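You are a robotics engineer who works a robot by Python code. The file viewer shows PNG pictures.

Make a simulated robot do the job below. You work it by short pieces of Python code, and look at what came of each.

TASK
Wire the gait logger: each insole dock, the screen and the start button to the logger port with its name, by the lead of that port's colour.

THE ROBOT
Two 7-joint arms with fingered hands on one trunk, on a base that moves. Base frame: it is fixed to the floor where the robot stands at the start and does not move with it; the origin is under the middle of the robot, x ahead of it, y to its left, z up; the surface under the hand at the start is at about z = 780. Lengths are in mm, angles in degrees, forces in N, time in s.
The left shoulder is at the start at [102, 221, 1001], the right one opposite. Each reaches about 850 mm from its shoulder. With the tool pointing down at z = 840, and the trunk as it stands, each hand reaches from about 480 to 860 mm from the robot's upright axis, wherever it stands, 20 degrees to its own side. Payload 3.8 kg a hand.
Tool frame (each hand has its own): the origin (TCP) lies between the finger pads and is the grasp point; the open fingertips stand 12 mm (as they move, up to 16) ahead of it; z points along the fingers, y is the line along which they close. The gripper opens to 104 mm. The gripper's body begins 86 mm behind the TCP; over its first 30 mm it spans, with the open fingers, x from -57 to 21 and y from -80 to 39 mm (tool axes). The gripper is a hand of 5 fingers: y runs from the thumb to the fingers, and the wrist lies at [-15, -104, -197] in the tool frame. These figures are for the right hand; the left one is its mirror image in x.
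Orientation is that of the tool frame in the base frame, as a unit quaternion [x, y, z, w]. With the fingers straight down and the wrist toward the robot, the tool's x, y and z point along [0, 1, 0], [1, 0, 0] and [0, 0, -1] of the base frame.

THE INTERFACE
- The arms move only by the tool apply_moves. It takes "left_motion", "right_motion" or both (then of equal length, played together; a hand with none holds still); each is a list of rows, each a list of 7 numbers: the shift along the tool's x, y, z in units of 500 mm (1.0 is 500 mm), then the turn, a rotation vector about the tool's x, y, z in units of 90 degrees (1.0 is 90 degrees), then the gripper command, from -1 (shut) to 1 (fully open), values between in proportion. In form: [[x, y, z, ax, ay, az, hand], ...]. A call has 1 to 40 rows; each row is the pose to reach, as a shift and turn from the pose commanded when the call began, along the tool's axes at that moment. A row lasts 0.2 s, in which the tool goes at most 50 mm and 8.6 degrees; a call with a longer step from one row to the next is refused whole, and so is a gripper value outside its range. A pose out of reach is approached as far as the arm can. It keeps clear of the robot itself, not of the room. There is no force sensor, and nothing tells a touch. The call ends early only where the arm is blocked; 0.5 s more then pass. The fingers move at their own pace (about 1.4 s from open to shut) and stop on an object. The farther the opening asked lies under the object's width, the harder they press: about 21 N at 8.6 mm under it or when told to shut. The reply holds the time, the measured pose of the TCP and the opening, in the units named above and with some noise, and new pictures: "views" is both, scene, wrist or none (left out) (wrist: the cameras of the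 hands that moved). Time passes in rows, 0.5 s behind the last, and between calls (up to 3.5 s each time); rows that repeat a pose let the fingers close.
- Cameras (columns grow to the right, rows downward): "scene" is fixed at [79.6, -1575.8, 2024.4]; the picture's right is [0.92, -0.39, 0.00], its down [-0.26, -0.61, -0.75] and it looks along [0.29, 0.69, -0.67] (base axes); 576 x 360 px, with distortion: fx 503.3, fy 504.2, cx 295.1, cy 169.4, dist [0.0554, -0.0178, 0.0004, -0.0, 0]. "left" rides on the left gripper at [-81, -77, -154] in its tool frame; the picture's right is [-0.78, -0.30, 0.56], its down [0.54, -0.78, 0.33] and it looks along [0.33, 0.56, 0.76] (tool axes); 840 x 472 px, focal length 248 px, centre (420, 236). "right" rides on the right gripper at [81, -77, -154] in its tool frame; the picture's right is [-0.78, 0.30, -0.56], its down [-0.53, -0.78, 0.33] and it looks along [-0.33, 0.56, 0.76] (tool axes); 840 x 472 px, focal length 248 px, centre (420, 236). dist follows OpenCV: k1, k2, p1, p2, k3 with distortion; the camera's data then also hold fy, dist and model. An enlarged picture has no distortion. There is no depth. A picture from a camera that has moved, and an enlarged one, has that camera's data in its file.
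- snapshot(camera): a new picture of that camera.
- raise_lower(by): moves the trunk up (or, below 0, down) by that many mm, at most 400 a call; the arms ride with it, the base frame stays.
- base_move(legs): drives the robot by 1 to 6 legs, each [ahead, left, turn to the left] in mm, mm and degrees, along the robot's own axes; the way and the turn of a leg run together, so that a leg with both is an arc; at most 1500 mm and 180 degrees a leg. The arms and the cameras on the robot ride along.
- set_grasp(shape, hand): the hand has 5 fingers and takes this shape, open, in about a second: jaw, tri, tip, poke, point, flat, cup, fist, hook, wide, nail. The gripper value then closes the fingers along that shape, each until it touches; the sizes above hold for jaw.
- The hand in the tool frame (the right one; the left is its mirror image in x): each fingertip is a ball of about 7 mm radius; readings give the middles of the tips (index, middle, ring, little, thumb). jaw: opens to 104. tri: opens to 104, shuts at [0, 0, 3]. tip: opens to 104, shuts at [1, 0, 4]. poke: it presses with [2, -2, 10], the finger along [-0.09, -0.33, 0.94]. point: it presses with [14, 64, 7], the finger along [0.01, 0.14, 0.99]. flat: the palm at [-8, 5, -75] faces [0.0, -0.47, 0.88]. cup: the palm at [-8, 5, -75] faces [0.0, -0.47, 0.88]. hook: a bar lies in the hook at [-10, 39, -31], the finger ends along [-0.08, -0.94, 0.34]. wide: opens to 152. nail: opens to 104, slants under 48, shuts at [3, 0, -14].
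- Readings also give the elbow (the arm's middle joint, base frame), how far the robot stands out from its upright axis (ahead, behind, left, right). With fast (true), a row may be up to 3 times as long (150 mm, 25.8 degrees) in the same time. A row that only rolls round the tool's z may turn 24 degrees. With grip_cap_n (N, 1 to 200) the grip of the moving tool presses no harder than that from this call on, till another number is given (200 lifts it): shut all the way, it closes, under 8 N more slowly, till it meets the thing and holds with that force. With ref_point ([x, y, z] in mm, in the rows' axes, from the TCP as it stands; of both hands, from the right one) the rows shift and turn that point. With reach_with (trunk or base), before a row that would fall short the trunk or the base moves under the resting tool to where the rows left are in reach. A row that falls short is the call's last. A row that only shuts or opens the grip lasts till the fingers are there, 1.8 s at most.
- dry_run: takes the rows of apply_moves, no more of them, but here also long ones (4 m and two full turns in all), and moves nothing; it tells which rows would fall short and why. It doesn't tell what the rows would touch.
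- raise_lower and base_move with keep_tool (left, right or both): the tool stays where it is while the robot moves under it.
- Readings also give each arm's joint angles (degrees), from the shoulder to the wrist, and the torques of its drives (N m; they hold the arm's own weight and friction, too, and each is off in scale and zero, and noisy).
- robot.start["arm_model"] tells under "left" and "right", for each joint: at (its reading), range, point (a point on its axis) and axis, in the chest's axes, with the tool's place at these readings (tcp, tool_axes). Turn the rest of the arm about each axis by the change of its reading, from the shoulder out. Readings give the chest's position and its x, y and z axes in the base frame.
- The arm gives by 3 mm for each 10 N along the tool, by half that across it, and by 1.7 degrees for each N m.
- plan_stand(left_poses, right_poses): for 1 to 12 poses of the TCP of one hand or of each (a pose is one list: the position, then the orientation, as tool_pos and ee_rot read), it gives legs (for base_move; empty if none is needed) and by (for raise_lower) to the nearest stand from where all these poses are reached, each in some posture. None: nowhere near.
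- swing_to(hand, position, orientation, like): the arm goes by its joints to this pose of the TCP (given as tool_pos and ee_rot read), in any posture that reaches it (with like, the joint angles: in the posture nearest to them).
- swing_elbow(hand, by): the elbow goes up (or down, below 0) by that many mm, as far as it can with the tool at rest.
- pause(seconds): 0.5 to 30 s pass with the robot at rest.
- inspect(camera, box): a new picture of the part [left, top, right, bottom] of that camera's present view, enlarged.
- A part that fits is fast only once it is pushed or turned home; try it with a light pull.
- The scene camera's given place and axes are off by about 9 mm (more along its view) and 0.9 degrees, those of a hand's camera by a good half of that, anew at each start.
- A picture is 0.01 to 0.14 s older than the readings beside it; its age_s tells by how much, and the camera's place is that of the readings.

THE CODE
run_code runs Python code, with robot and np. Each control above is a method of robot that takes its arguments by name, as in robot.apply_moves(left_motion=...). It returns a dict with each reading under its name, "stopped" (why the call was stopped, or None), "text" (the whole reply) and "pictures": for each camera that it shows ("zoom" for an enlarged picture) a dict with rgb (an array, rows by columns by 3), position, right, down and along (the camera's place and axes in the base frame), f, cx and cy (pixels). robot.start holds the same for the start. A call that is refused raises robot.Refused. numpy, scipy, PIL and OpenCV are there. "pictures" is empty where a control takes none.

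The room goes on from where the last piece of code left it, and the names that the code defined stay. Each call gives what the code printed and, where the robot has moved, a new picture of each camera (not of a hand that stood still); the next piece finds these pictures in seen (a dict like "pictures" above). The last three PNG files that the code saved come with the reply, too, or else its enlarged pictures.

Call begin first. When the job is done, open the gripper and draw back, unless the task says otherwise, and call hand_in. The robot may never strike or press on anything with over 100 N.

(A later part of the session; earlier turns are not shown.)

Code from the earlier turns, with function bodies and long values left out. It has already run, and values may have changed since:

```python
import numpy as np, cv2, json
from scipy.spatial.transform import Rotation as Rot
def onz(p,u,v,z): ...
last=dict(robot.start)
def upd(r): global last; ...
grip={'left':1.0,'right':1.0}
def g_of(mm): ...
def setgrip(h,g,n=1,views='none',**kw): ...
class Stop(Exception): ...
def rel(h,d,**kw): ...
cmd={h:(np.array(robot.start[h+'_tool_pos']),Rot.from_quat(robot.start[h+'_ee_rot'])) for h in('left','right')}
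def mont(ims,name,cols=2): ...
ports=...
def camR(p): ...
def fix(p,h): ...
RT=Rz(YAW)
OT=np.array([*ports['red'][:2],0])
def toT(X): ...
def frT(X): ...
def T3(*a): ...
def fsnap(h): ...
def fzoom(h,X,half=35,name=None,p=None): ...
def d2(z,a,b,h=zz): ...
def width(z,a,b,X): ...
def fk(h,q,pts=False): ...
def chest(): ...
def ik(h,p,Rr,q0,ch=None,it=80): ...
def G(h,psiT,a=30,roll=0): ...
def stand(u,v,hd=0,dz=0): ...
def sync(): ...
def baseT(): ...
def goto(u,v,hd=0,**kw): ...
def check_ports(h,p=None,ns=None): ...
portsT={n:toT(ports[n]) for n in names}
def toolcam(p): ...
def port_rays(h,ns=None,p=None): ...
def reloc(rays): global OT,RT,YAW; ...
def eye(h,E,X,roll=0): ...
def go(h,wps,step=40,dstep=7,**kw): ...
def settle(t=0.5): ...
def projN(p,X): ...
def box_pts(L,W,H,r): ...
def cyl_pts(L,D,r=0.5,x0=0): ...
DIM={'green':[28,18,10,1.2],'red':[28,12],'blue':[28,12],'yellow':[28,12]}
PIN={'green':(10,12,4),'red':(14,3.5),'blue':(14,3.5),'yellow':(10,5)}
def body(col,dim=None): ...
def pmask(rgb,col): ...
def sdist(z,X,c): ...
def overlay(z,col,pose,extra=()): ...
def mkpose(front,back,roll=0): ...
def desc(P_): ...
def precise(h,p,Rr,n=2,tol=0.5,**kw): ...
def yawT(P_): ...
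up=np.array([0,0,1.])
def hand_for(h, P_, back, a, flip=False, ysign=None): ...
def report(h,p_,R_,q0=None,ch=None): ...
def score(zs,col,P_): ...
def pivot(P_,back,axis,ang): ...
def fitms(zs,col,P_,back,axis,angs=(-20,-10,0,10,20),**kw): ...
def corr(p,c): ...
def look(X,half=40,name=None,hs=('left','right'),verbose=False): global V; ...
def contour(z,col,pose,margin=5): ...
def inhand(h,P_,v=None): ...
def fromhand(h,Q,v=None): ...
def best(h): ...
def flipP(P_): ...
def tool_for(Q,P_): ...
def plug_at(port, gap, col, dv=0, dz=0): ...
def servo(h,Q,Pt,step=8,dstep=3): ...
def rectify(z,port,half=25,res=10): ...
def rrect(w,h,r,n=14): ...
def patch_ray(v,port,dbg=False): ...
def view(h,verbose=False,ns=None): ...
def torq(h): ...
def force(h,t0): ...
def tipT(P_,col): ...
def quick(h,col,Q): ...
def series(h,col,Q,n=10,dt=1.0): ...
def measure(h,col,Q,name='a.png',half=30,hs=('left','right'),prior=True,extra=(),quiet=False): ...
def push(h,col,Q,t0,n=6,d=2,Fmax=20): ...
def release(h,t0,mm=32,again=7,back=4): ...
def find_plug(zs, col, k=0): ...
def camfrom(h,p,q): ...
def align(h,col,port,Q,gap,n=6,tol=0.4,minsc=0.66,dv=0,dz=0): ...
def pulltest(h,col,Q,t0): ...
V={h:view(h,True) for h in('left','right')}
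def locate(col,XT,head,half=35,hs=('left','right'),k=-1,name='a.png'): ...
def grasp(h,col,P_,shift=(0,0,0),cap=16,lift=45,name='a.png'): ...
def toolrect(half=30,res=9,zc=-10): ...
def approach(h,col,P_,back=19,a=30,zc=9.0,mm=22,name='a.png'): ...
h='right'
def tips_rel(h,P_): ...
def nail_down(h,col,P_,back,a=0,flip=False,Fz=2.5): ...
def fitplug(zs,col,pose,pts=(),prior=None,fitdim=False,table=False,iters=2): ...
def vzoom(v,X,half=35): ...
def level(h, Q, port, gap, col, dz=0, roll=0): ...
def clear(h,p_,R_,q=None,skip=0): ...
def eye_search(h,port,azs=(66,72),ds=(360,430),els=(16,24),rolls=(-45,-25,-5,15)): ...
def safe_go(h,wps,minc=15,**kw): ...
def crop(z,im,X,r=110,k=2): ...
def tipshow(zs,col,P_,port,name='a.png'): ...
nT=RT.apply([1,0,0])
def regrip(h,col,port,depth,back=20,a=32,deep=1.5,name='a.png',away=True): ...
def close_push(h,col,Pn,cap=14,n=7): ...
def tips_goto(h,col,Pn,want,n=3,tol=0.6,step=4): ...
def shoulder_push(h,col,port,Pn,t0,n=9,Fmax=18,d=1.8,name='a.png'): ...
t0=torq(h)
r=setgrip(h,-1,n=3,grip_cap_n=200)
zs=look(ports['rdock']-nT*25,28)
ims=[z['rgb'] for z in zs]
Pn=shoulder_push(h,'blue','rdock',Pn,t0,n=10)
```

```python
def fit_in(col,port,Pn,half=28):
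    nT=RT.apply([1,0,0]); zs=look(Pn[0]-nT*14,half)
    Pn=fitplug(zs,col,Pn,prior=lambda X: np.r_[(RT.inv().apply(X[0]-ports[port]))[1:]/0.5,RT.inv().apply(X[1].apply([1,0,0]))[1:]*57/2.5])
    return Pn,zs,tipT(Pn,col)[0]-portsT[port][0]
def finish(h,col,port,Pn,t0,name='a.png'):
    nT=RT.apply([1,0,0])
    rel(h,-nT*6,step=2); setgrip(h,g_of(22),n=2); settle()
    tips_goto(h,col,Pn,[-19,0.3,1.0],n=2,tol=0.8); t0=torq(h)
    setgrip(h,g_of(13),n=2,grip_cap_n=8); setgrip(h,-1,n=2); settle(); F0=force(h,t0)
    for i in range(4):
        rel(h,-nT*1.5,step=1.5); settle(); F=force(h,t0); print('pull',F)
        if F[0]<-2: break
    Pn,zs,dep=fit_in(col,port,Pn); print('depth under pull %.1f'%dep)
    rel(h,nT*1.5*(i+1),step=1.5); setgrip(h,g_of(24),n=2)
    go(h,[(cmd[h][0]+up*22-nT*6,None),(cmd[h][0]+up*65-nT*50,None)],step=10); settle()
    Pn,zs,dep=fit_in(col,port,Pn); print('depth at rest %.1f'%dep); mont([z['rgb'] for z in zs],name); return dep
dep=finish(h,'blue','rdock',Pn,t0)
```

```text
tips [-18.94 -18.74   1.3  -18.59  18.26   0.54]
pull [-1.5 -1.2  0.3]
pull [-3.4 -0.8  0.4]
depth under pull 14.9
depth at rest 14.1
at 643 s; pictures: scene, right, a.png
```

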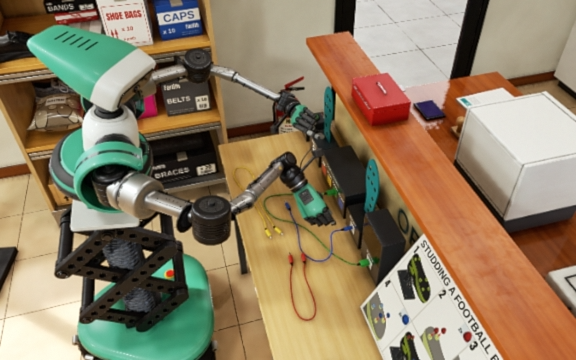

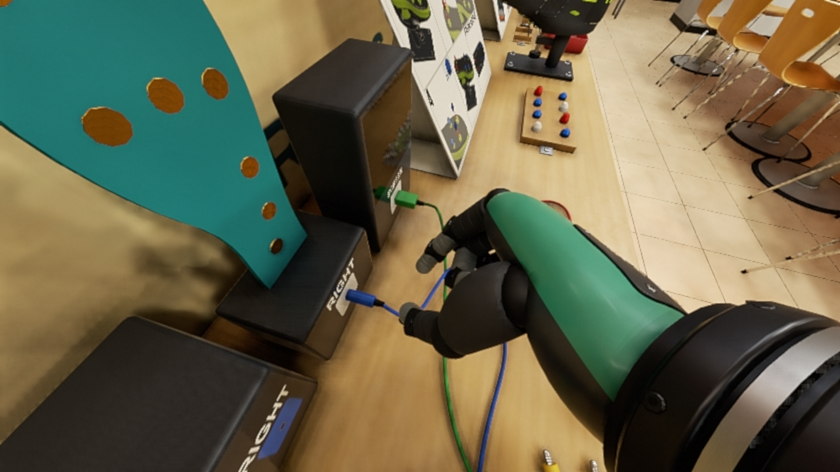

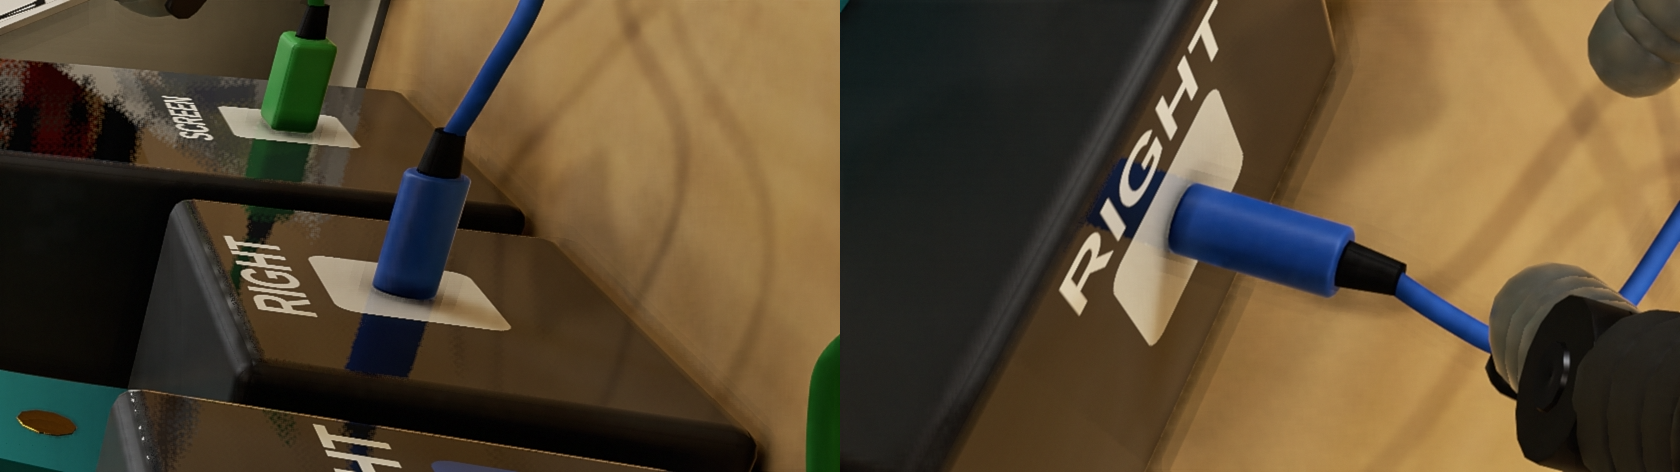

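```python
FOCUS=[]
safe_go('left',[(cmd['left'][0]+RT.apply([-70,0,10]),None)])
go(h,[(frT([-160,-250,900]),G(h,60,25))],step=25,dstep=6)
upd(robot.set_grasp(shape='nail',hand=h)); setgrip(h,g_of(22),n=2)
goto(-700,115); settle()
eo=eye_search('left','blue',azs=(70,),ds=(400,450),els=(16,20),rolls=(-45,-30))
V={k:view(k) for k in('left','right')}
mont([vzoom(V['right'],frT([-140,-100,786]),90)],'a.png',1)
```

```text
path clearance 57
base None (array([-702.37,  116.02]), np.float64(-0.003927760672612912))
(70, 400, 16, -45, 38, 47) [ -34.   44. 1002.]
(70, 400, 16, -30, 15, 45) [-10.  58. 985.]
(70, 400, 20, -45, 33, 45) [ -29.   32. 1016.]
(70, 450, 16, -45, 55, 56) [ -50.   89. 1016.]
(70, 450, 16, -30, 37, 55) [-26. 103. 999.]
(70, 450, 20, -45, 49, 55) [ -45.   76. 1034.]
(70, 450, 20, -30, 28, 54) [ -22.   91. 1017.]
at 653 s; pictures: scene, right, left, a.png
```

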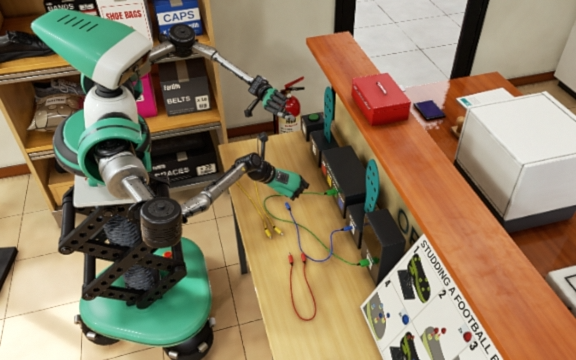

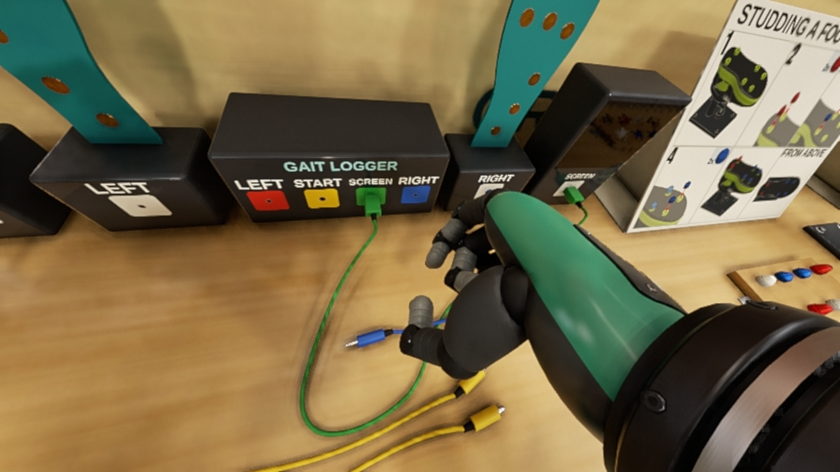

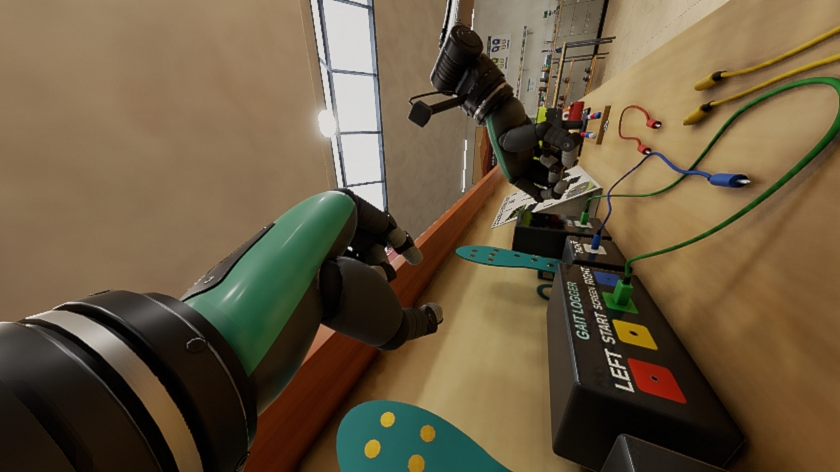

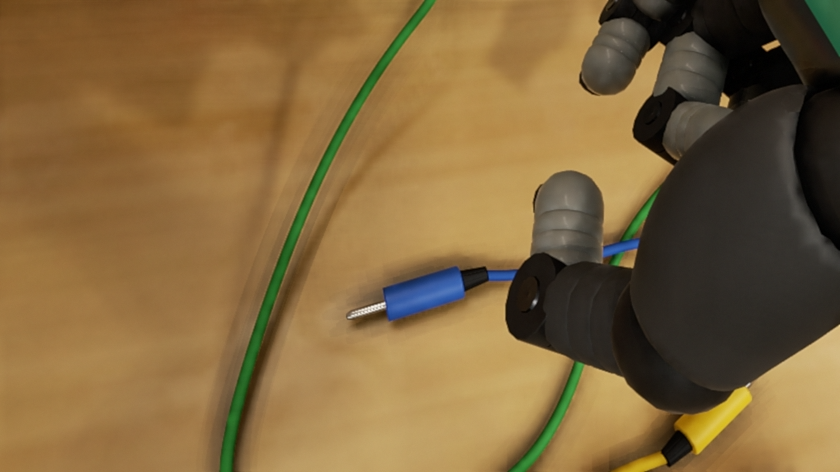

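```python
o=[o for o in eo if o[:4]==(70,450,16,-45)][0]; safe_go('left',[(o[6],o[7])],step=20)
XT=toT(onz(V['right'],372,338,786)); print(XT)
def pick_round(h,col,XT,head,a=26,back=20.5,name='a.png',lift=45):
    d=np.array([np.cos(np.radians(head)),np.sin(np.radians(head)),0])
    go(h,[(frT(np.r_[XT[:2],850]-d*30),G(h,head,a))],step=25,dstep=6); settle()
    k=0 if h=='left' else -1
    P0=locate(col,XT,head,name=None,k=k)
    t0=nail_down(h,col,P0,back,a=a)
    zs=look(P0[0]+P0[1].apply([-14,0,0]),30); Pn=fitplug(zs,col,P0); tr=tips_rel(h,Pn); print('before closing',tr.ravel())
    ims=[z['rgb'] for z in zs]
    if tr[:,2].mean()>5.2 or abs(tr[:,1].mean())>3: mont(ims,name); raise Stop()
    r=setgrip(h,-1,n=3,grip_cap_n=5); settle(); print('opening',r[h+'_opening'],force(h,t0))
    zs=look(P0[0]+P0[1].apply([-14,0,0]),26); Pn=fitplug(zs,col,Pn); Q=inhand(h,Pn)
    rel(h,up*16,step=8); rel(h,up*(lift-16),step=8); settle(); print('lifted',last[h+'_opening'])
    if last[h+'_opening']<2.5: mont(ims,name); raise Stop()
    setgrip(h,-1,n=3,grip_cap_n=12)
    P_,Q,zs=measure(h,col,Q,name=None); P_,Q,zs=measure(h,col,Q,half=26,name=None); print(tips_rel(h,P_).ravel(),Q[1].apply([1,0,0]))
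    mont(ims+[overlay(z,col,P_) for z in zs],name); return Q
Qr=pick_round(h,'blue',XT,100)
```

```text
path clearance 55
[-161.07 -100.43  787.58]
front [-162.04  -85.65  785.64] yaw 96.9 pitch 0.2 roll 0.0 0.788292916183 [3, 4]
precise right 1 [-0.53  0.27 -0.06] [0.16 0.11 0.06]
precise right 2 [-0.02 -0.05 -0.27] [ 0.15  0.13 -0.05]
F [ 0.6  0.4 -0.7]
F [ 0.2  0.2 -0.3]
F [ 0.7  1.5 -3.3]
before closing [-18.7  -17.86   3.31 -20.12  19.95   3.26]
opening 7.3 [ 0.5  0.3 -2.1]
lifted 6.7
tip [-166.32  -72.38  825.22]  yaw 97.7 pitch -10.7 roll 0.0 sc 0.56 [3, 5] hand [-1.1 -1.1  1.7] 5.9
tip [-166.13  -72.4   824.45]  yaw 97.0 pitch -13.0 roll -0.1 sc 0.57 [3, 5] hand [-0.1  0.   0.2] 5.9
[-17.23 -12.14   0.24 -19.97   9.37   0.05] [ 0.78 -0.    0.63]
at 672 s; pictures: scene, right, left, a.png
```

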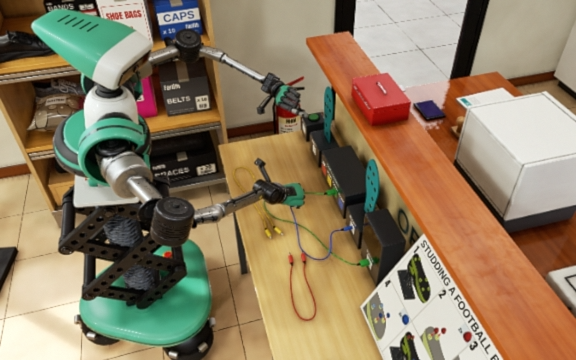

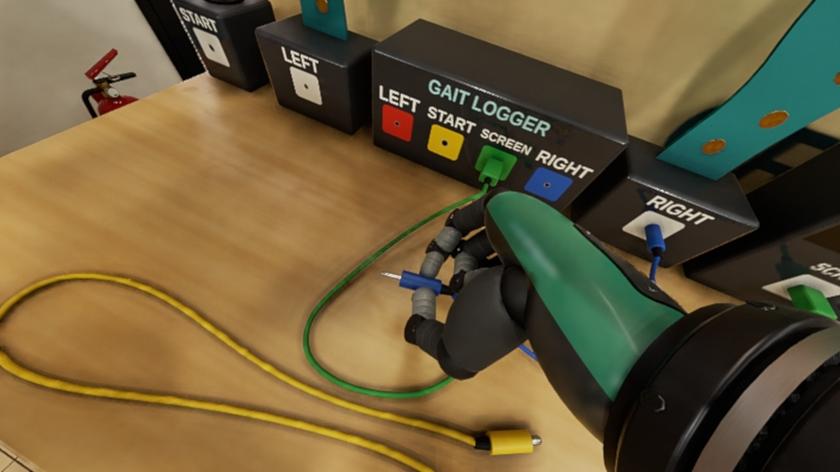

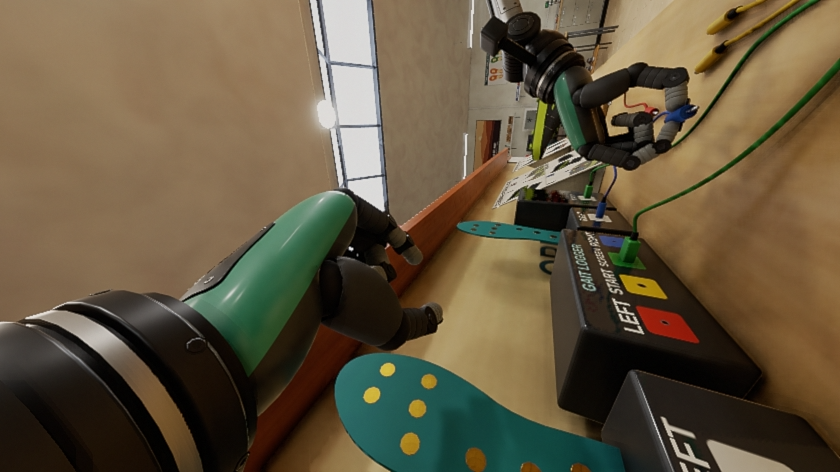

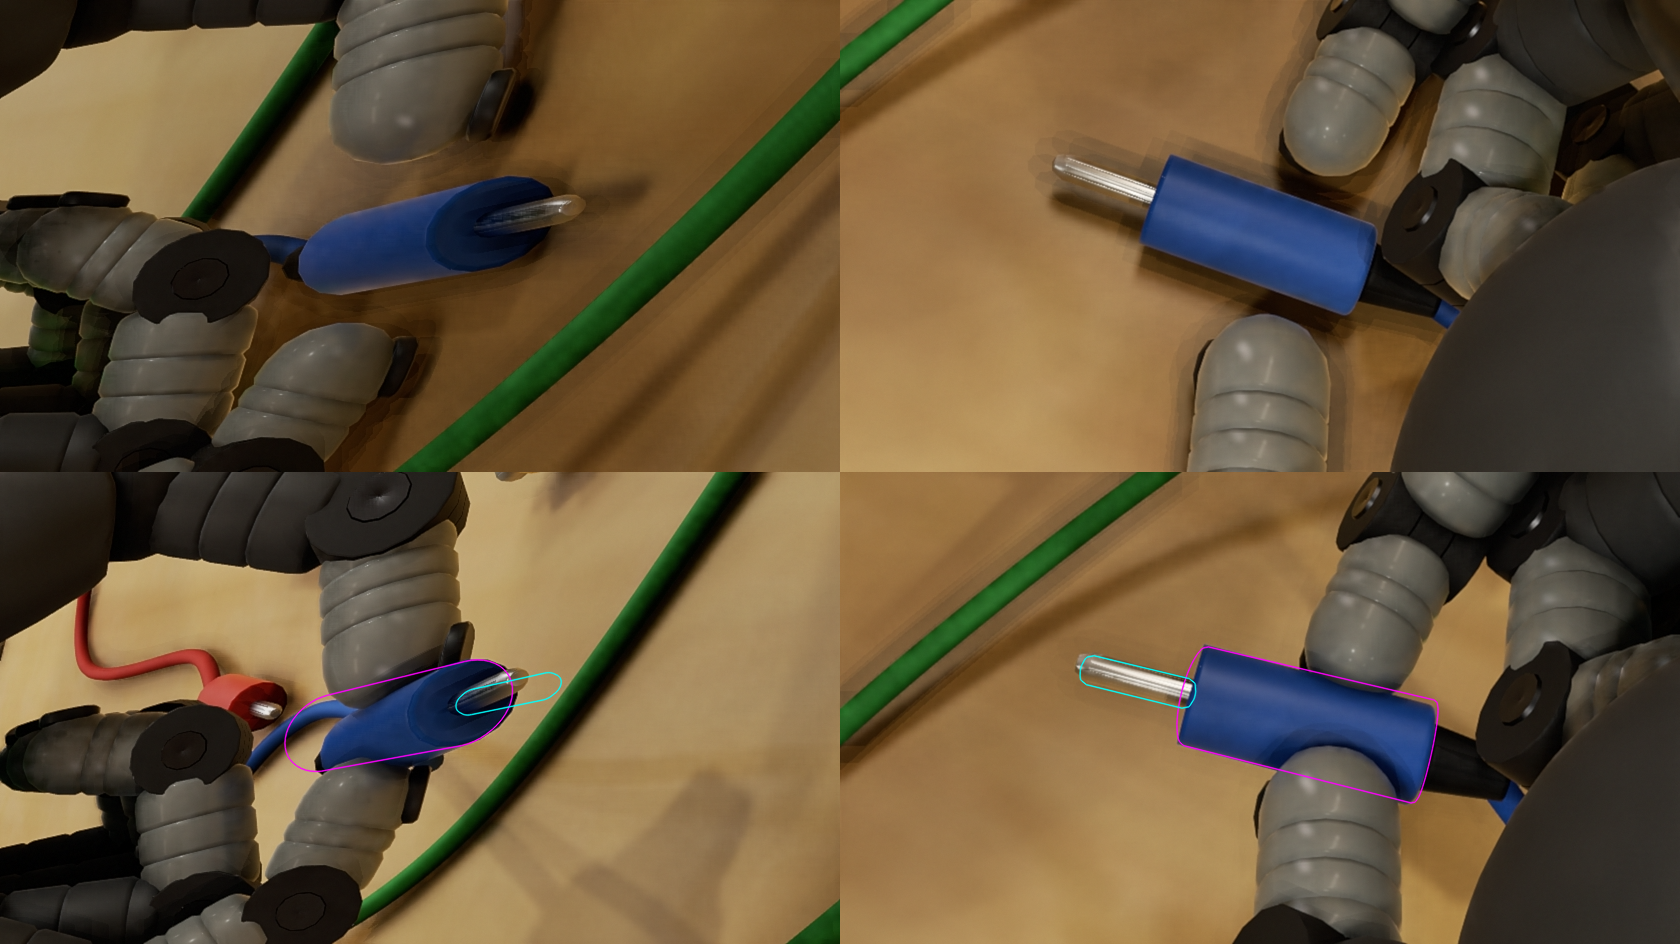

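```python
def nominalQ(h,a=24):
    sg=1 if h=='right' else -1; a=np.radians(a); ax=np.array([sg*np.cos(a),0,np.sin(a)]); dn=np.array([-sg*np.sin(a),0,np.cos(a)])
    c=np.array([sg*2.5,-0.5,-14.3])+dn*4.5; y=np.cross(-dn,ax)
    return c+ax*19,Rot.from_matrix(np.array([ax,y,-dn]).T)
Qr=nominalQ(h); FOCUS=['blue']
p_,R_=level(h,Qr,'blue',35,'blue',15,roll=8); report(h,p_,R_)
go(h,[(frT([-140,-130,862]),G(h,75,25)),(frT([-110,-170,862]),G(h,25,25)),(p_,R_)],step=15,dstep=5); settle()
print(last['right_joint angles'],last['right_opening'])
for i in range(2): P_,Qr,zs=measure(h,'blue',Qr,name=None)
P_,Qr,zs=measure(h,'blue',Qr,extra=[ports['blue']]); print(tips_rel(h,P_).ravel(),Qr[1].apply([1,0,0]))
```

```text
right tcp [ -64. -173.  830.] wrist [-158.  -94. 1017.] cam [ -53. -121. 1013.] q [ 65.  40. -58.  86.  27. -97. 133.] 0.0 18 elbow [-434. -272.  997.]
[90.8, 44.8, -95.0, 86.5, 48.0, -86.1, 147.4] 5.9
tip [-35.06   4.72  15.41]  yaw 3.2 pitch 0.1 roll 7.7 sc 0.68 [3, 2] hand [ 0.4 -2.7 -0.2] 5.9
tip [-35.2    5.28  14.74]  yaw 3.6 pitch -2.4 roll 7.7 sc 0.65 [3, 2] hand [-0.2 -0.5  0.1] 5.9
tip [-35.17   5.34  14.78]  yaw 3.7 pitch -2.3 roll 7.7 sc 0.64 [3, 2] hand [ 0. -0.  0.] 5.9
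[-17.67 -11.78   1.11 -18.8    9.52   5.37] [ 0.89 -0.05  0.46]
at 678 s; pictures: scene, right, a.png
```

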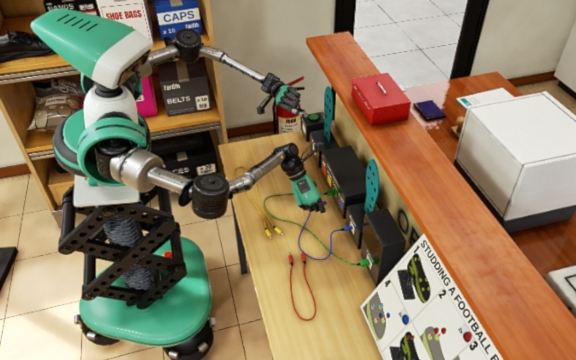

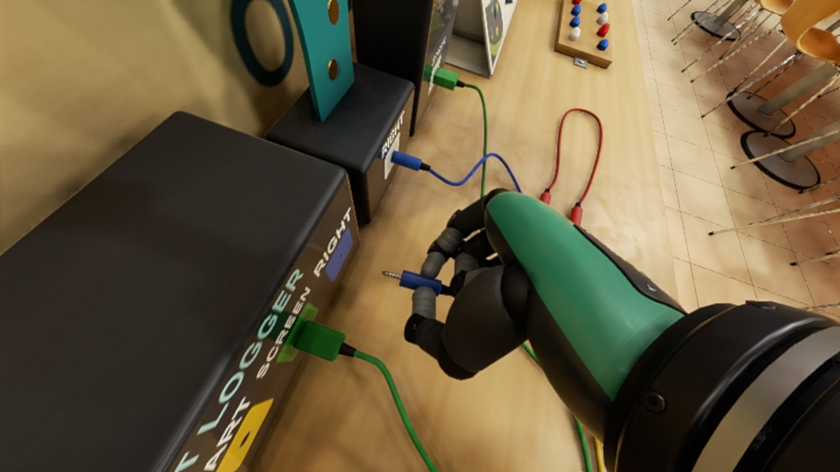

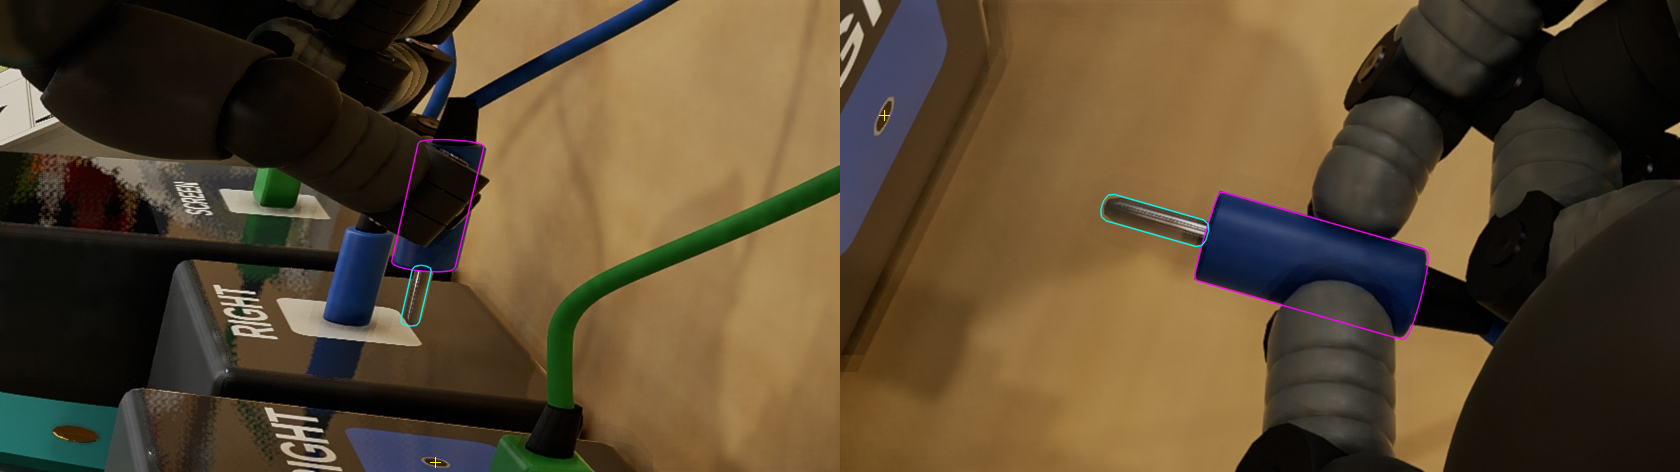

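```python
cmd[h]=toolcam(V[h]); go(h,[level(h,Qr,'blue',12,'blue',roll=8)],step=6,dstep=2); settle()
ok,P_,Qr,zs=align(h,'blue','blue',Qr,6,n=2,tol=0.8,minsc=0.55)
ok,P_,Qr,zs=align(h,'blue','blue',Qr,2,n=6,tol=0.4,minsc=0.55)
tipshow(zs,'blue',P_,'blue')
```

```text
tip [-12.61  -0.04   0.62]  yaw -1.3 pitch -0.5 roll 7.8 sc 0.73 [3, 1] hand [-0.5  0.8  0.8] 5.9
tip [-6.13 -0.6   0.21]  yaw -1.0 pitch -0.2 roll 7.9 sc 0.74 [3, 1] hand [-0.2  0.1  0.5] 5.9
aligned True
tip [-6.12 -0.27  0.21]  yaw -0.5 pitch -0.1 roll 7.9 sc 0.74 [3, 1] hand [-0.  -0.2  0. ] 5.9
tip [-8.43 -0.23  1.05]  yaw -5.3 pitch -1.1 roll 7.9 sc 0.68 [3, 1] hand [ 1.2  1.  -0.8] 5.8
tip [ 2.43 -0.61  0.1 ]  yaw 3.5 pitch 2.5 roll 8.0 sc 0.76 [3, 1] hand [-2.3 -0.7  0.9] 5.2
tip [-1.58 -0.88 -0.96]  yaw -2.0 pitch 0.1 roll 8.0 sc 0.71 [3, 1] hand [ 0.5  0.5 -0.1] 5.2
tip [-1.72 -0.11  0.09]  yaw -0.2 pitch 1.1 roll 8.0 sc 0.7 [3, 1] hand [ 0.3  0.1 -0.5] 5.2
aligned True
at 687 s; pictures: scene, right, a.png
```

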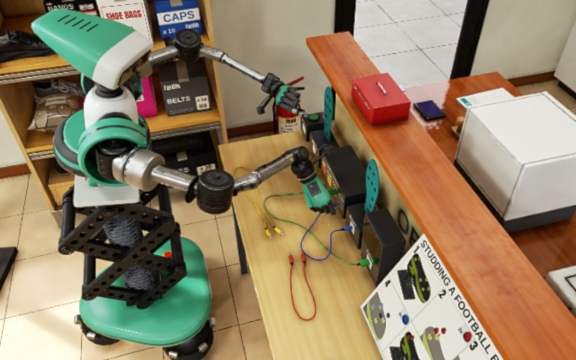

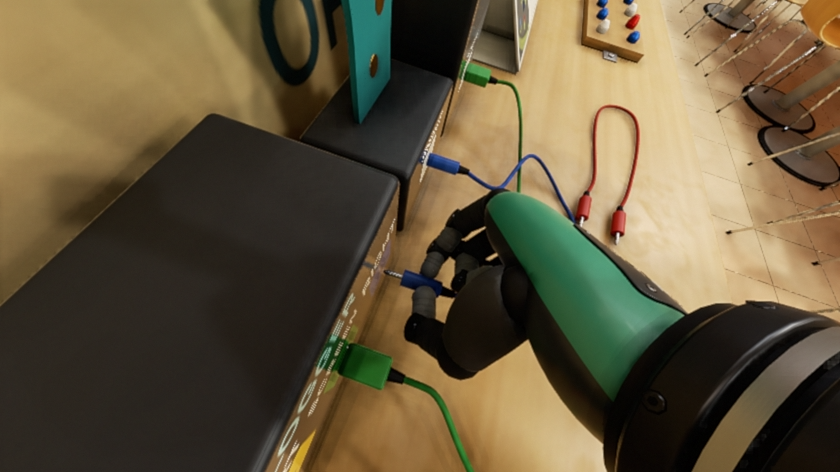

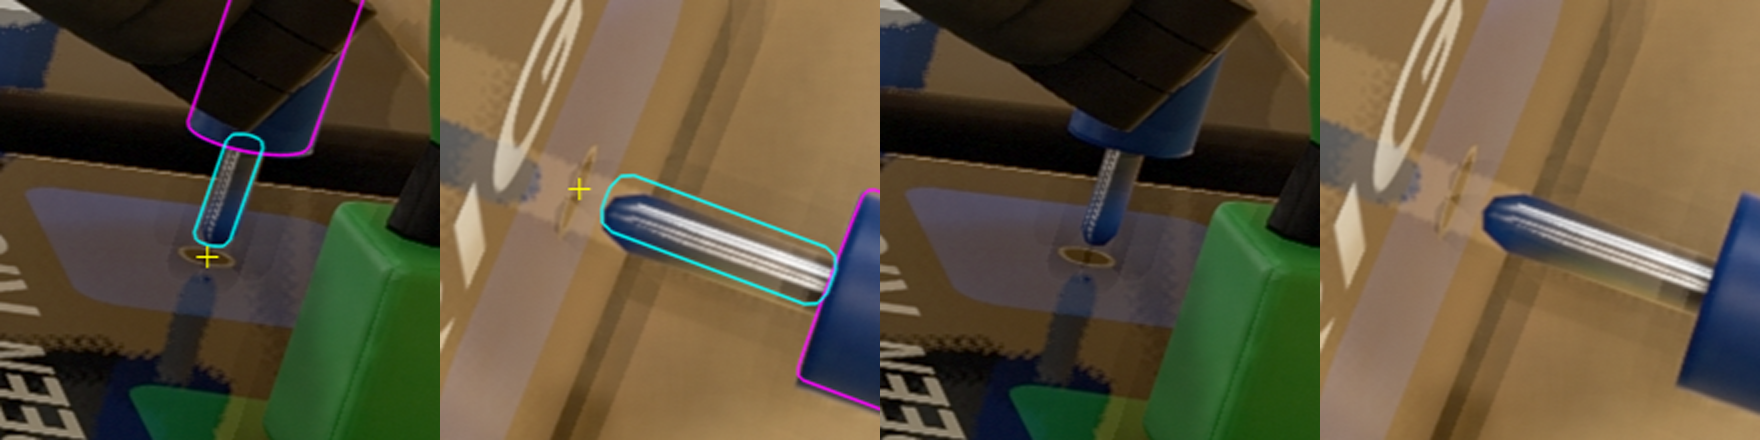

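```python
def slide_in(h,col,port,Q,dv=0,dz=0,until=9.0,first=3.0,name='a.png'):
    nT=RT.apply([1,0,0]); t0=torq(h); rel(h,RT.apply([first,dv,dz]),step=1.5); x0=None
    for i in range(7):
        rel(h,nT*2,step=1.0); settle()
        P_,Q,zs=measure(h,col,Q,name=None,half=25); F=force(h,t0); dep=tipT(P_,col)[0]-portsT[port][0]; tr=tips_rel(h,P_).mean(0); print('   F',F,'tips',tr)
        x0=tr[0] if x0 is None else x0
        a=RT.inv().apply(P_[1].apply([1,0,0]))
        if dep>until or F[0]>3.3 or tr[0]-x0>3.5 or np.hypot(a[1],a[2])>0.14: break
    mont([z['rgb'] for z in zs],name); return P_,dep,t0
P_,dep,t0=slide_in(h,'blue','blue',Qr,dv=-0.6)
```

```text
tip [ 1.57 -1.57 -0.46]  yaw -1.0 pitch -0.0 roll 8.0 sc 0.67 [3, 1] hand [ 0.2 -0.  -0.2] 5.4
   F [ 0.4 -0.5  0.1] tips [-18.09  -1.3    5.21]
tip [ 3.88 -0.59  0.01]  yaw -1.4 pitch 0.1 roll 7.9 sc 0.73 [3, 1] hand [-1.3  0.4  0.6] 4.7
   F [ 1.4 -0.2  0.3] tips [-16.85  -0.23   6.14]
tip [ 4.71 -0.51  0.02]  yaw 0.7 pitch 0.9 roll 8.0 sc 0.74 [3, 1] hand [-0.5 -0.3  0.4] 5.4
   F [ 2.5 -0.3  0.3] tips [-16.44  -0.06   6.85]
tip [ 7.59 -0.82  0.03]  yaw 0.5 pitch -0.2 roll 8.0 sc 0.71 [3, 1] hand [ 0.5 -0.4 -0.9] 5.4
   F [ 2.6 -0.5  0.5] tips [-16.64  -0.38   5.51]
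tip [ 7.96 -0.24  0.24]  yaw 0.9 pitch 0.3 roll 8.1 sc 0.76 [3, 1] hand [-0.3 -0.2 -0.2] 5.0
   F [ 3.5 -0.3  0.4] tips [-16.25  -0.47   5.58]
at 695 s; pictures: scene, right, a.png
```

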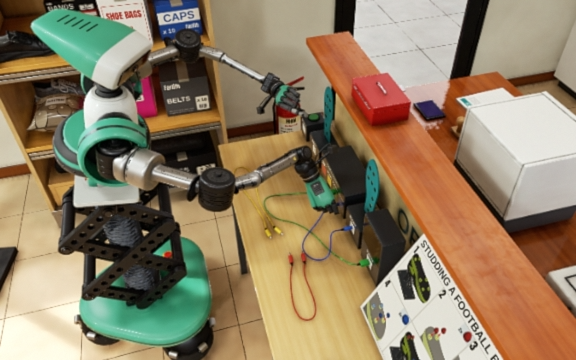

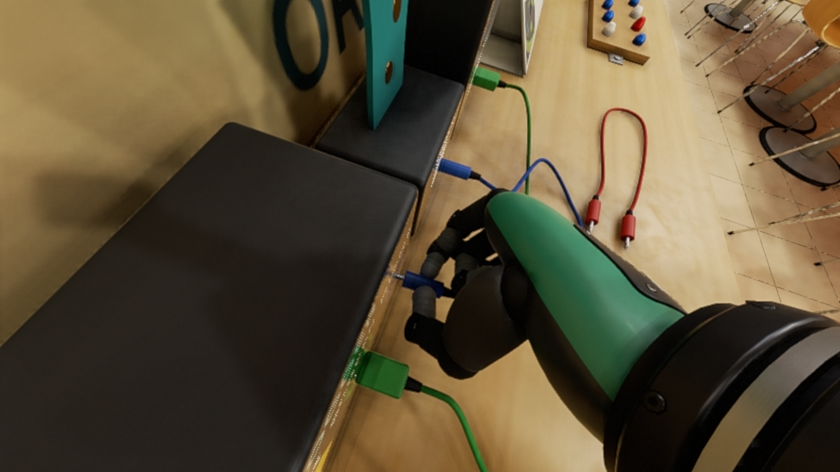

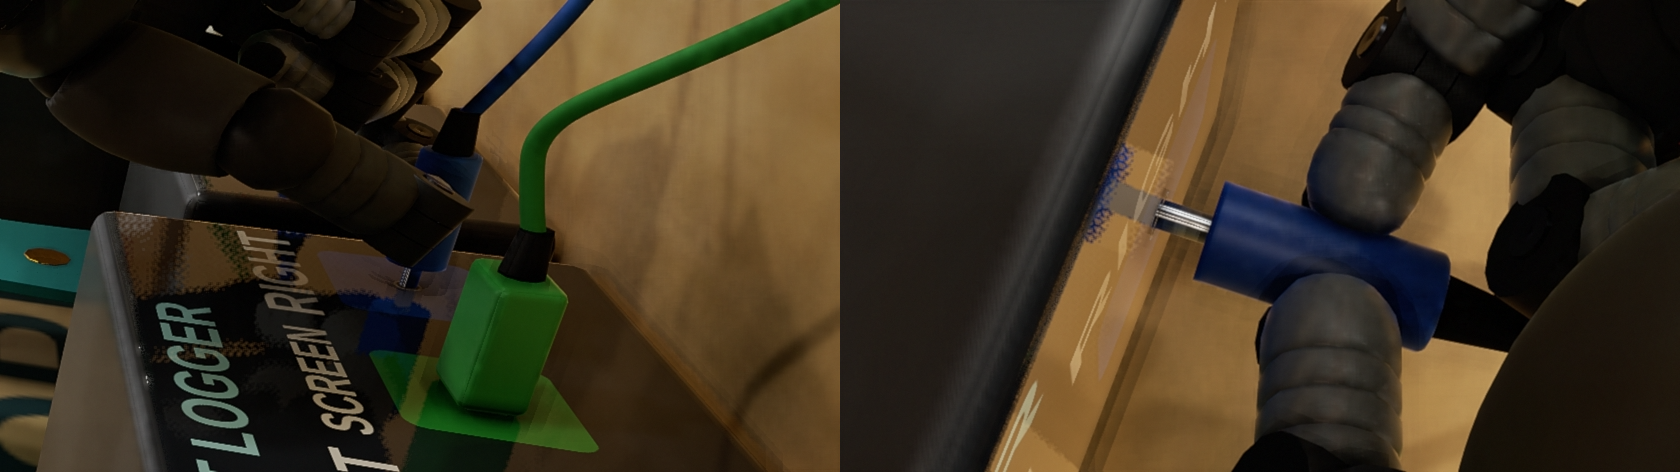

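```python
import inspect as _ins
print(h, FOCUS, dep, grip)
print(DIM, PIN)
print(force(h,t0))
look(ports['blue'],45,'a.png')
```

```text
right ['blue'] 7.957679886402233 {'left': -0.34615384615384615, 'right': -1}
{'green': [28, 18, 12, 2.3], 'red': [28.0, 11.7], 'blue': [28.0, 11.7], 'yellow': [28, 12]} {'green': (9, 12, 4), 'red': (14, 3.5), 'blue': (14, 3.5), 'yellow': (9.5, 4.5)}
[ 3.5 -0.3  0.4]
at 695 s; pictures: a.png
```

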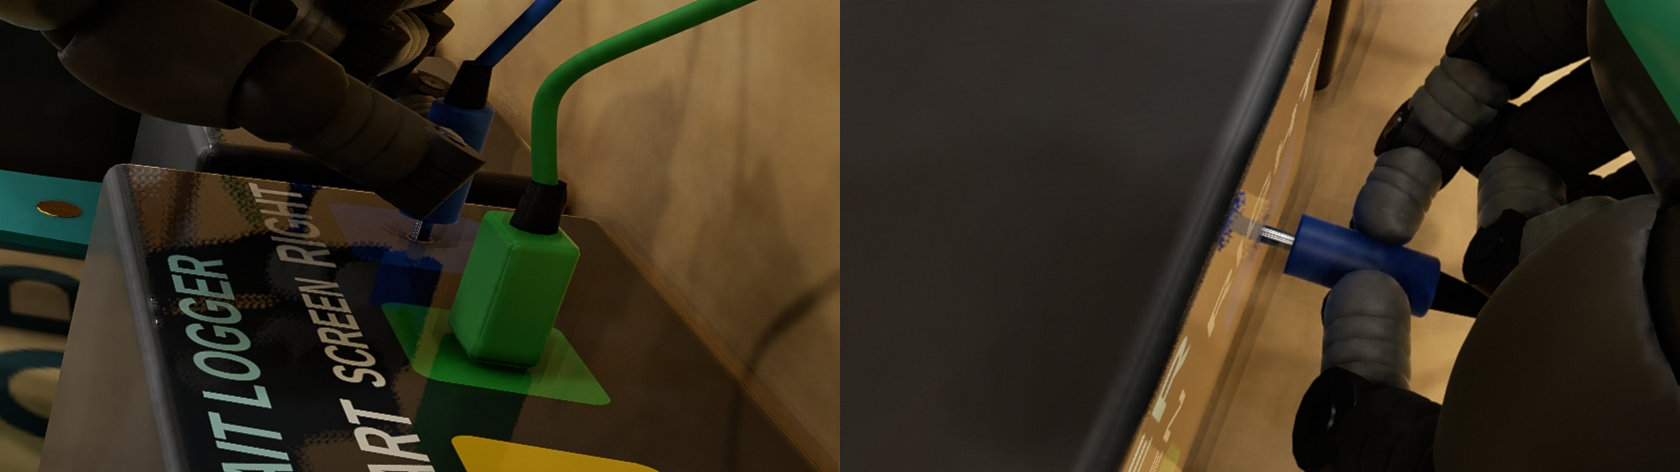

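```python
print(P_, type(P_))
rel(h,RT@np.array([2.0,0,0]) if RT.shape==(3,3) else None) if False else None
print(RT, OT)
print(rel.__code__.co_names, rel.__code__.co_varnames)
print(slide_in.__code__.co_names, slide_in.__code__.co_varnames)
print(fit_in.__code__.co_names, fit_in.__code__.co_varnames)
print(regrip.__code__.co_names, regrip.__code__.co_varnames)
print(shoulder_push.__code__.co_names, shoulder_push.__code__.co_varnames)
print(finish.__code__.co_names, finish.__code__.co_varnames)
print(nT, up)
```

```text
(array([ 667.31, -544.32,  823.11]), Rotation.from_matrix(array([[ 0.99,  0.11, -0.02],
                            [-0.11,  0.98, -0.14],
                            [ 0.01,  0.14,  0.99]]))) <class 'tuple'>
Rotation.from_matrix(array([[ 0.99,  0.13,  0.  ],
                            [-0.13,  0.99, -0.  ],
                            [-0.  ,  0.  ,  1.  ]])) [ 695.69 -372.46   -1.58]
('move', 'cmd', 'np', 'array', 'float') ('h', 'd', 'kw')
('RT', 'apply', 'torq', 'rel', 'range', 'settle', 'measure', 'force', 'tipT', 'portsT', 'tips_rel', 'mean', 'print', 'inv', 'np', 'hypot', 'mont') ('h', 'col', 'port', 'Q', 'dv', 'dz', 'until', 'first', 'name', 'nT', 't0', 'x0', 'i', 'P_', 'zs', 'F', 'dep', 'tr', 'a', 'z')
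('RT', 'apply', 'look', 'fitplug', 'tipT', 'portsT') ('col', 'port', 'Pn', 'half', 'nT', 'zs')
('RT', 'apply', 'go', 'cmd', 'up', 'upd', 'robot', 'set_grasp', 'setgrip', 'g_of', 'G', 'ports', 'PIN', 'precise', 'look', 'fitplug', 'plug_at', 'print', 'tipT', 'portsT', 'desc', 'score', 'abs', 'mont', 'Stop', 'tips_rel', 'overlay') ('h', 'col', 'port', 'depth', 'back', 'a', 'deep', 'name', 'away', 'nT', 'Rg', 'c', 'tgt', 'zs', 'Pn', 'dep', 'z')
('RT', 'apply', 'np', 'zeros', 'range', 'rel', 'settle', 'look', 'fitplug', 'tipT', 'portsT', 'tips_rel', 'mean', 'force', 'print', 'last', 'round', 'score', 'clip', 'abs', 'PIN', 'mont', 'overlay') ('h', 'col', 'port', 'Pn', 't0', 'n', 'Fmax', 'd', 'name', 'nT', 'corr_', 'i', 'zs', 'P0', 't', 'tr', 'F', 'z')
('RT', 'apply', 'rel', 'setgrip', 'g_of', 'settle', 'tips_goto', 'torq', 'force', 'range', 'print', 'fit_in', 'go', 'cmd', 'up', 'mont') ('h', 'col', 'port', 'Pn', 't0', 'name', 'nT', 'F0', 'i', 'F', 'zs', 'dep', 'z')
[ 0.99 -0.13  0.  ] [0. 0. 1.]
at 695 s; pictures: none, as the robot has not moved
```

```python
nT=RT.apply([1,0,0])
rel(h,2.0*nT); settle(h) if 'h' in _ins.signature(settle).parameters else None
r_=fit_in('blue','blue',P_)
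print(r_[0] if not isinstance(r_[0],(list,dict)) else type(r_[0]), [type(x) for x in r_])
print(force(h,t0))
look(ports['blue'],35,'a.png')
```

```text
(array([ 668.12, -544.04,  823.11]), Rotation.from_matrix(array([[ 0.99,  0.13, -0.02],
                            [-0.13,  0.98, -0.14],
                            [ 0.  ,  0.14,  0.99]]))) [<class 'tuple'>, <class 'list'>, <class 'numpy.float64'>]
[4.5 0.3 0.6]
at 695 s; pictures: scene, a.png
```

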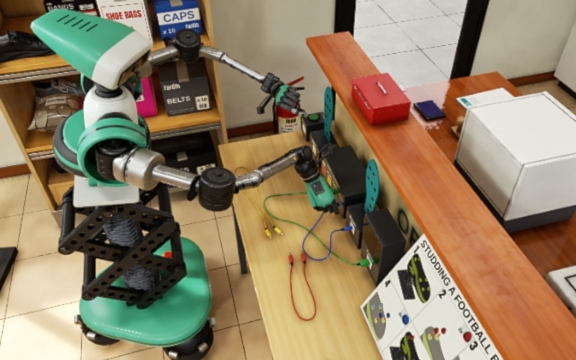

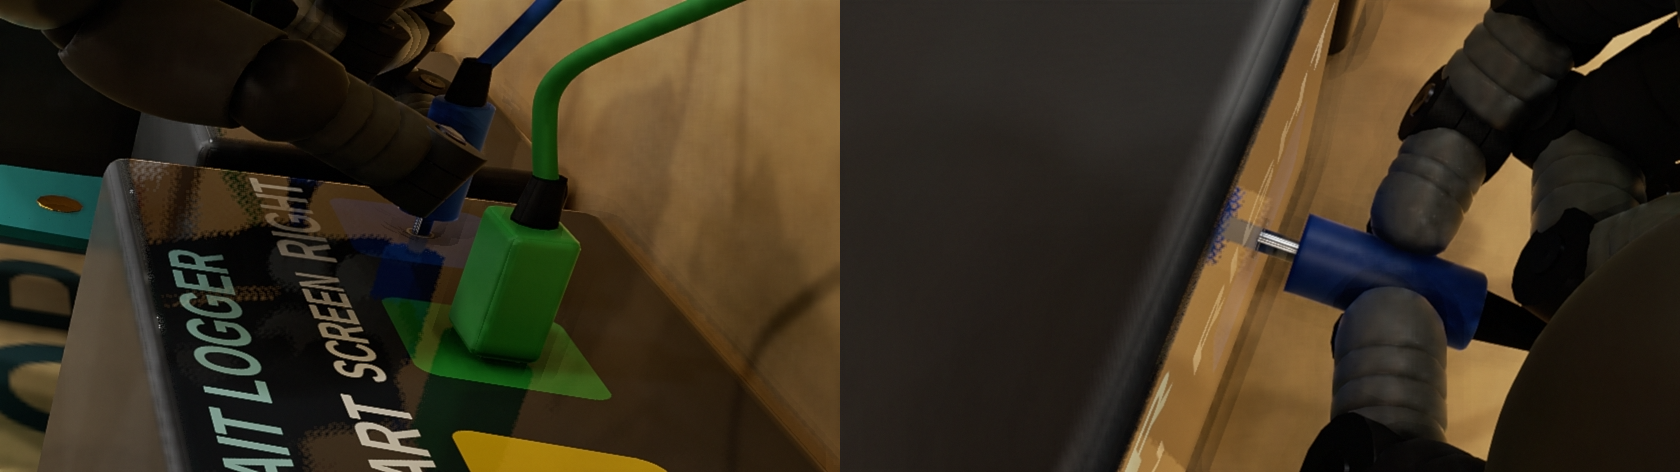

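```python
P_=r_[0]; print('dep',r_[2])
rel(h,2.0*nT); settle(h)
P_,zs,dep=fit_in('blue','blue',P_); print('dep',dep,force(h,t0),tips_rel(h,P_))
rel(h,-2.0*nT); settle(h)
P_,zs,dep=fit_in('blue','blue',P_); print('dep',dep,force(h,t0))
setgrip(h,g_of(10),n=2); setgrip(h,g_of(20),n=2)
P_,zs,dep=fit_in('blue','blue',P_); print('dep',dep,force(h,t0), last[h] if h in last else None)
look(ports['blue'],35,'a.png')
```

```text
dep 8.727906687875999
Traceback (most recent call last):
  File "code100", line 2, in <module>
    rel(h,2.0*nT); settle(h)
                   ~~~~~~^^^
  File "code19", line 7, in settle
    def settle(t=0.5): upd(robot.pause(seconds=t))
                           ~~~~~~~~~~~^^^^^^^^^^^
Refused: "right" is not a number from 0.5 to 30
at 696 s; pictures: scene
```

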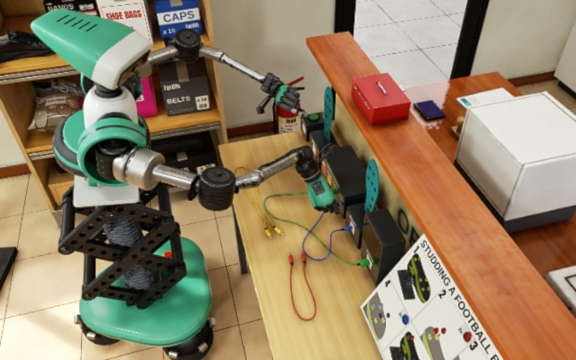

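```python
settle()
P_,zs,dep=fit_in('blue','blue',P_); print('dep',dep,force(h,t0),tips_rel(h,P_))
rel(h,-2.0*nT); settle()
P_,zs,dep=fit_in('blue','blue',P_); print('dep',dep,force(h,t0))
setgrip(h,g_of(10),n=2); setgrip(h,g_of(20),n=2)
P_,zs,dep=fit_in('blue','blue',P_); print('dep',dep,force(h,t0))
look(ports['blue'],35,'a.png')
```

```text
dep 9.430458481479006 [ 6.1 -0.4  0.6] [[-15.24 -11.48   5.13]
 [-16.74   8.94   8.47]]
dep 9.483616946604569 [ 4.5 -0.8  0. ]
dep 8.962628135494908 [-0.  -0.1 -0. ]
at 700 s; pictures: scene, right, a.png
```

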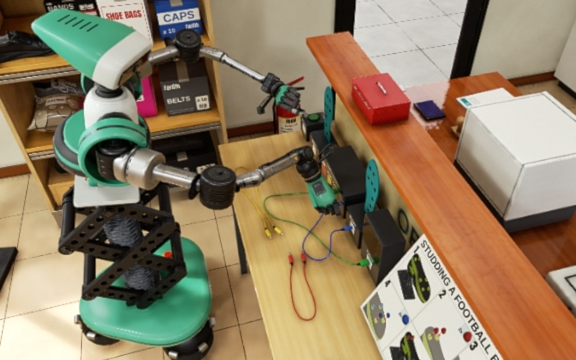

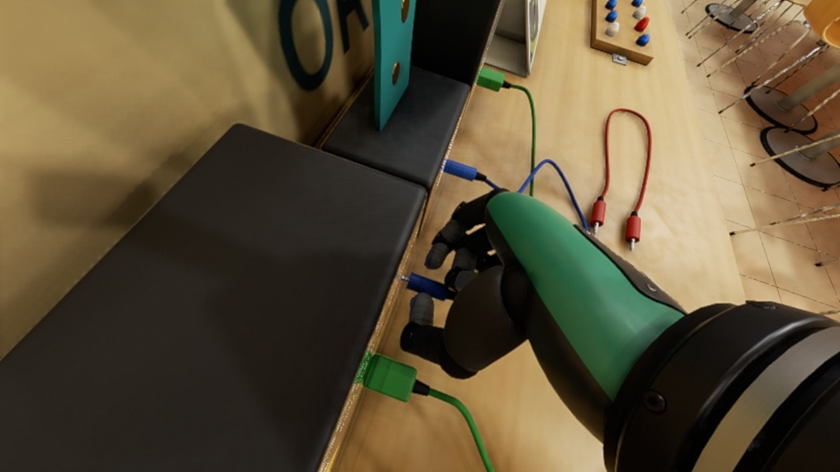

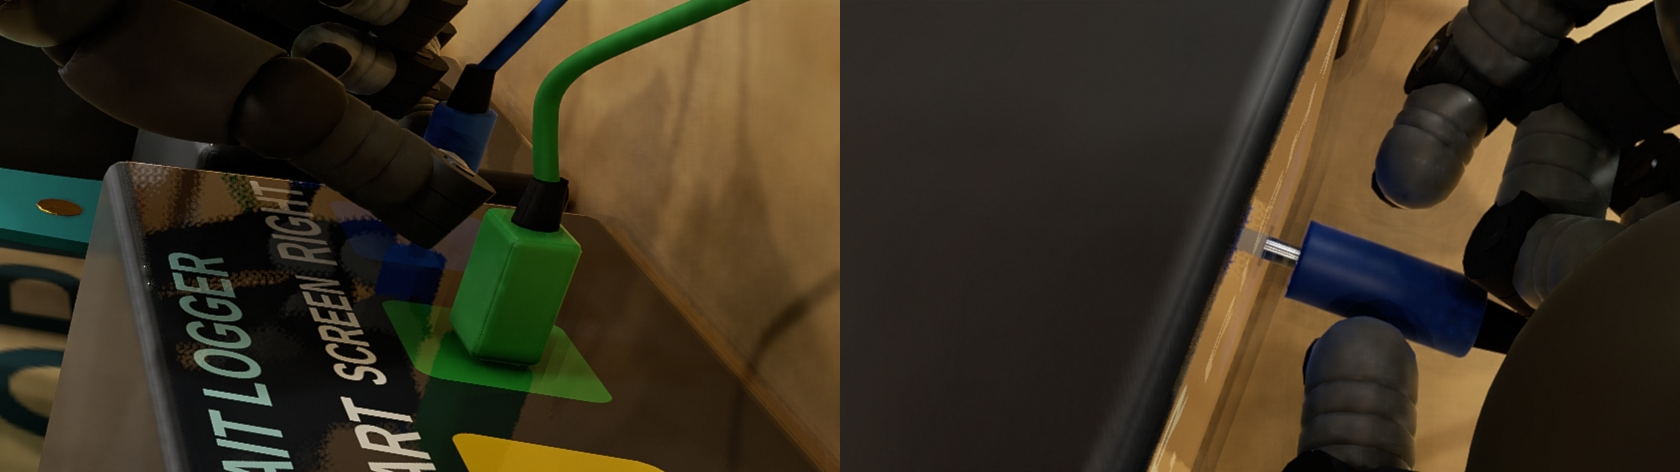

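```python
vT=RT.apply([0,1,0])
print(tips_rel(h,P_))
rel(h,3.0*vT); settle()
P_,zs,dep=fit_in('blue','blue',P_); print('dep',dep,force(h,t0),tips_rel(h,P_))
Pn=regrip(h,'blue','blue',dep,back=35,deep=-0.5)
```

```text
[[-14.35 -21.18   0.09]
 [-15.66  13.35   6.52]]
dep 9.21599279998422 [ 0.1 -0.  -0.2] [[-14.92 -17.49   0.73]
 [-15.18  17.08   7.06]]
precise right 1 [-0.43  0.02  0.13] [-0.3   0.52  0.35]
[10.17 -0.17 -0.55] front [  -3.81 -174.05  823.84] yaw 1.1 pitch 0.6 roll 0.1 0.5534630234671479
precise right 2 [ 1.16  0.56 -1.43] [ 0.09 -0.07  0.26]
[[-33.96 -18.57  -0.19]
 [-34.77  20.63   0.38]]
at 712 s; pictures: scene, right, a.png
```

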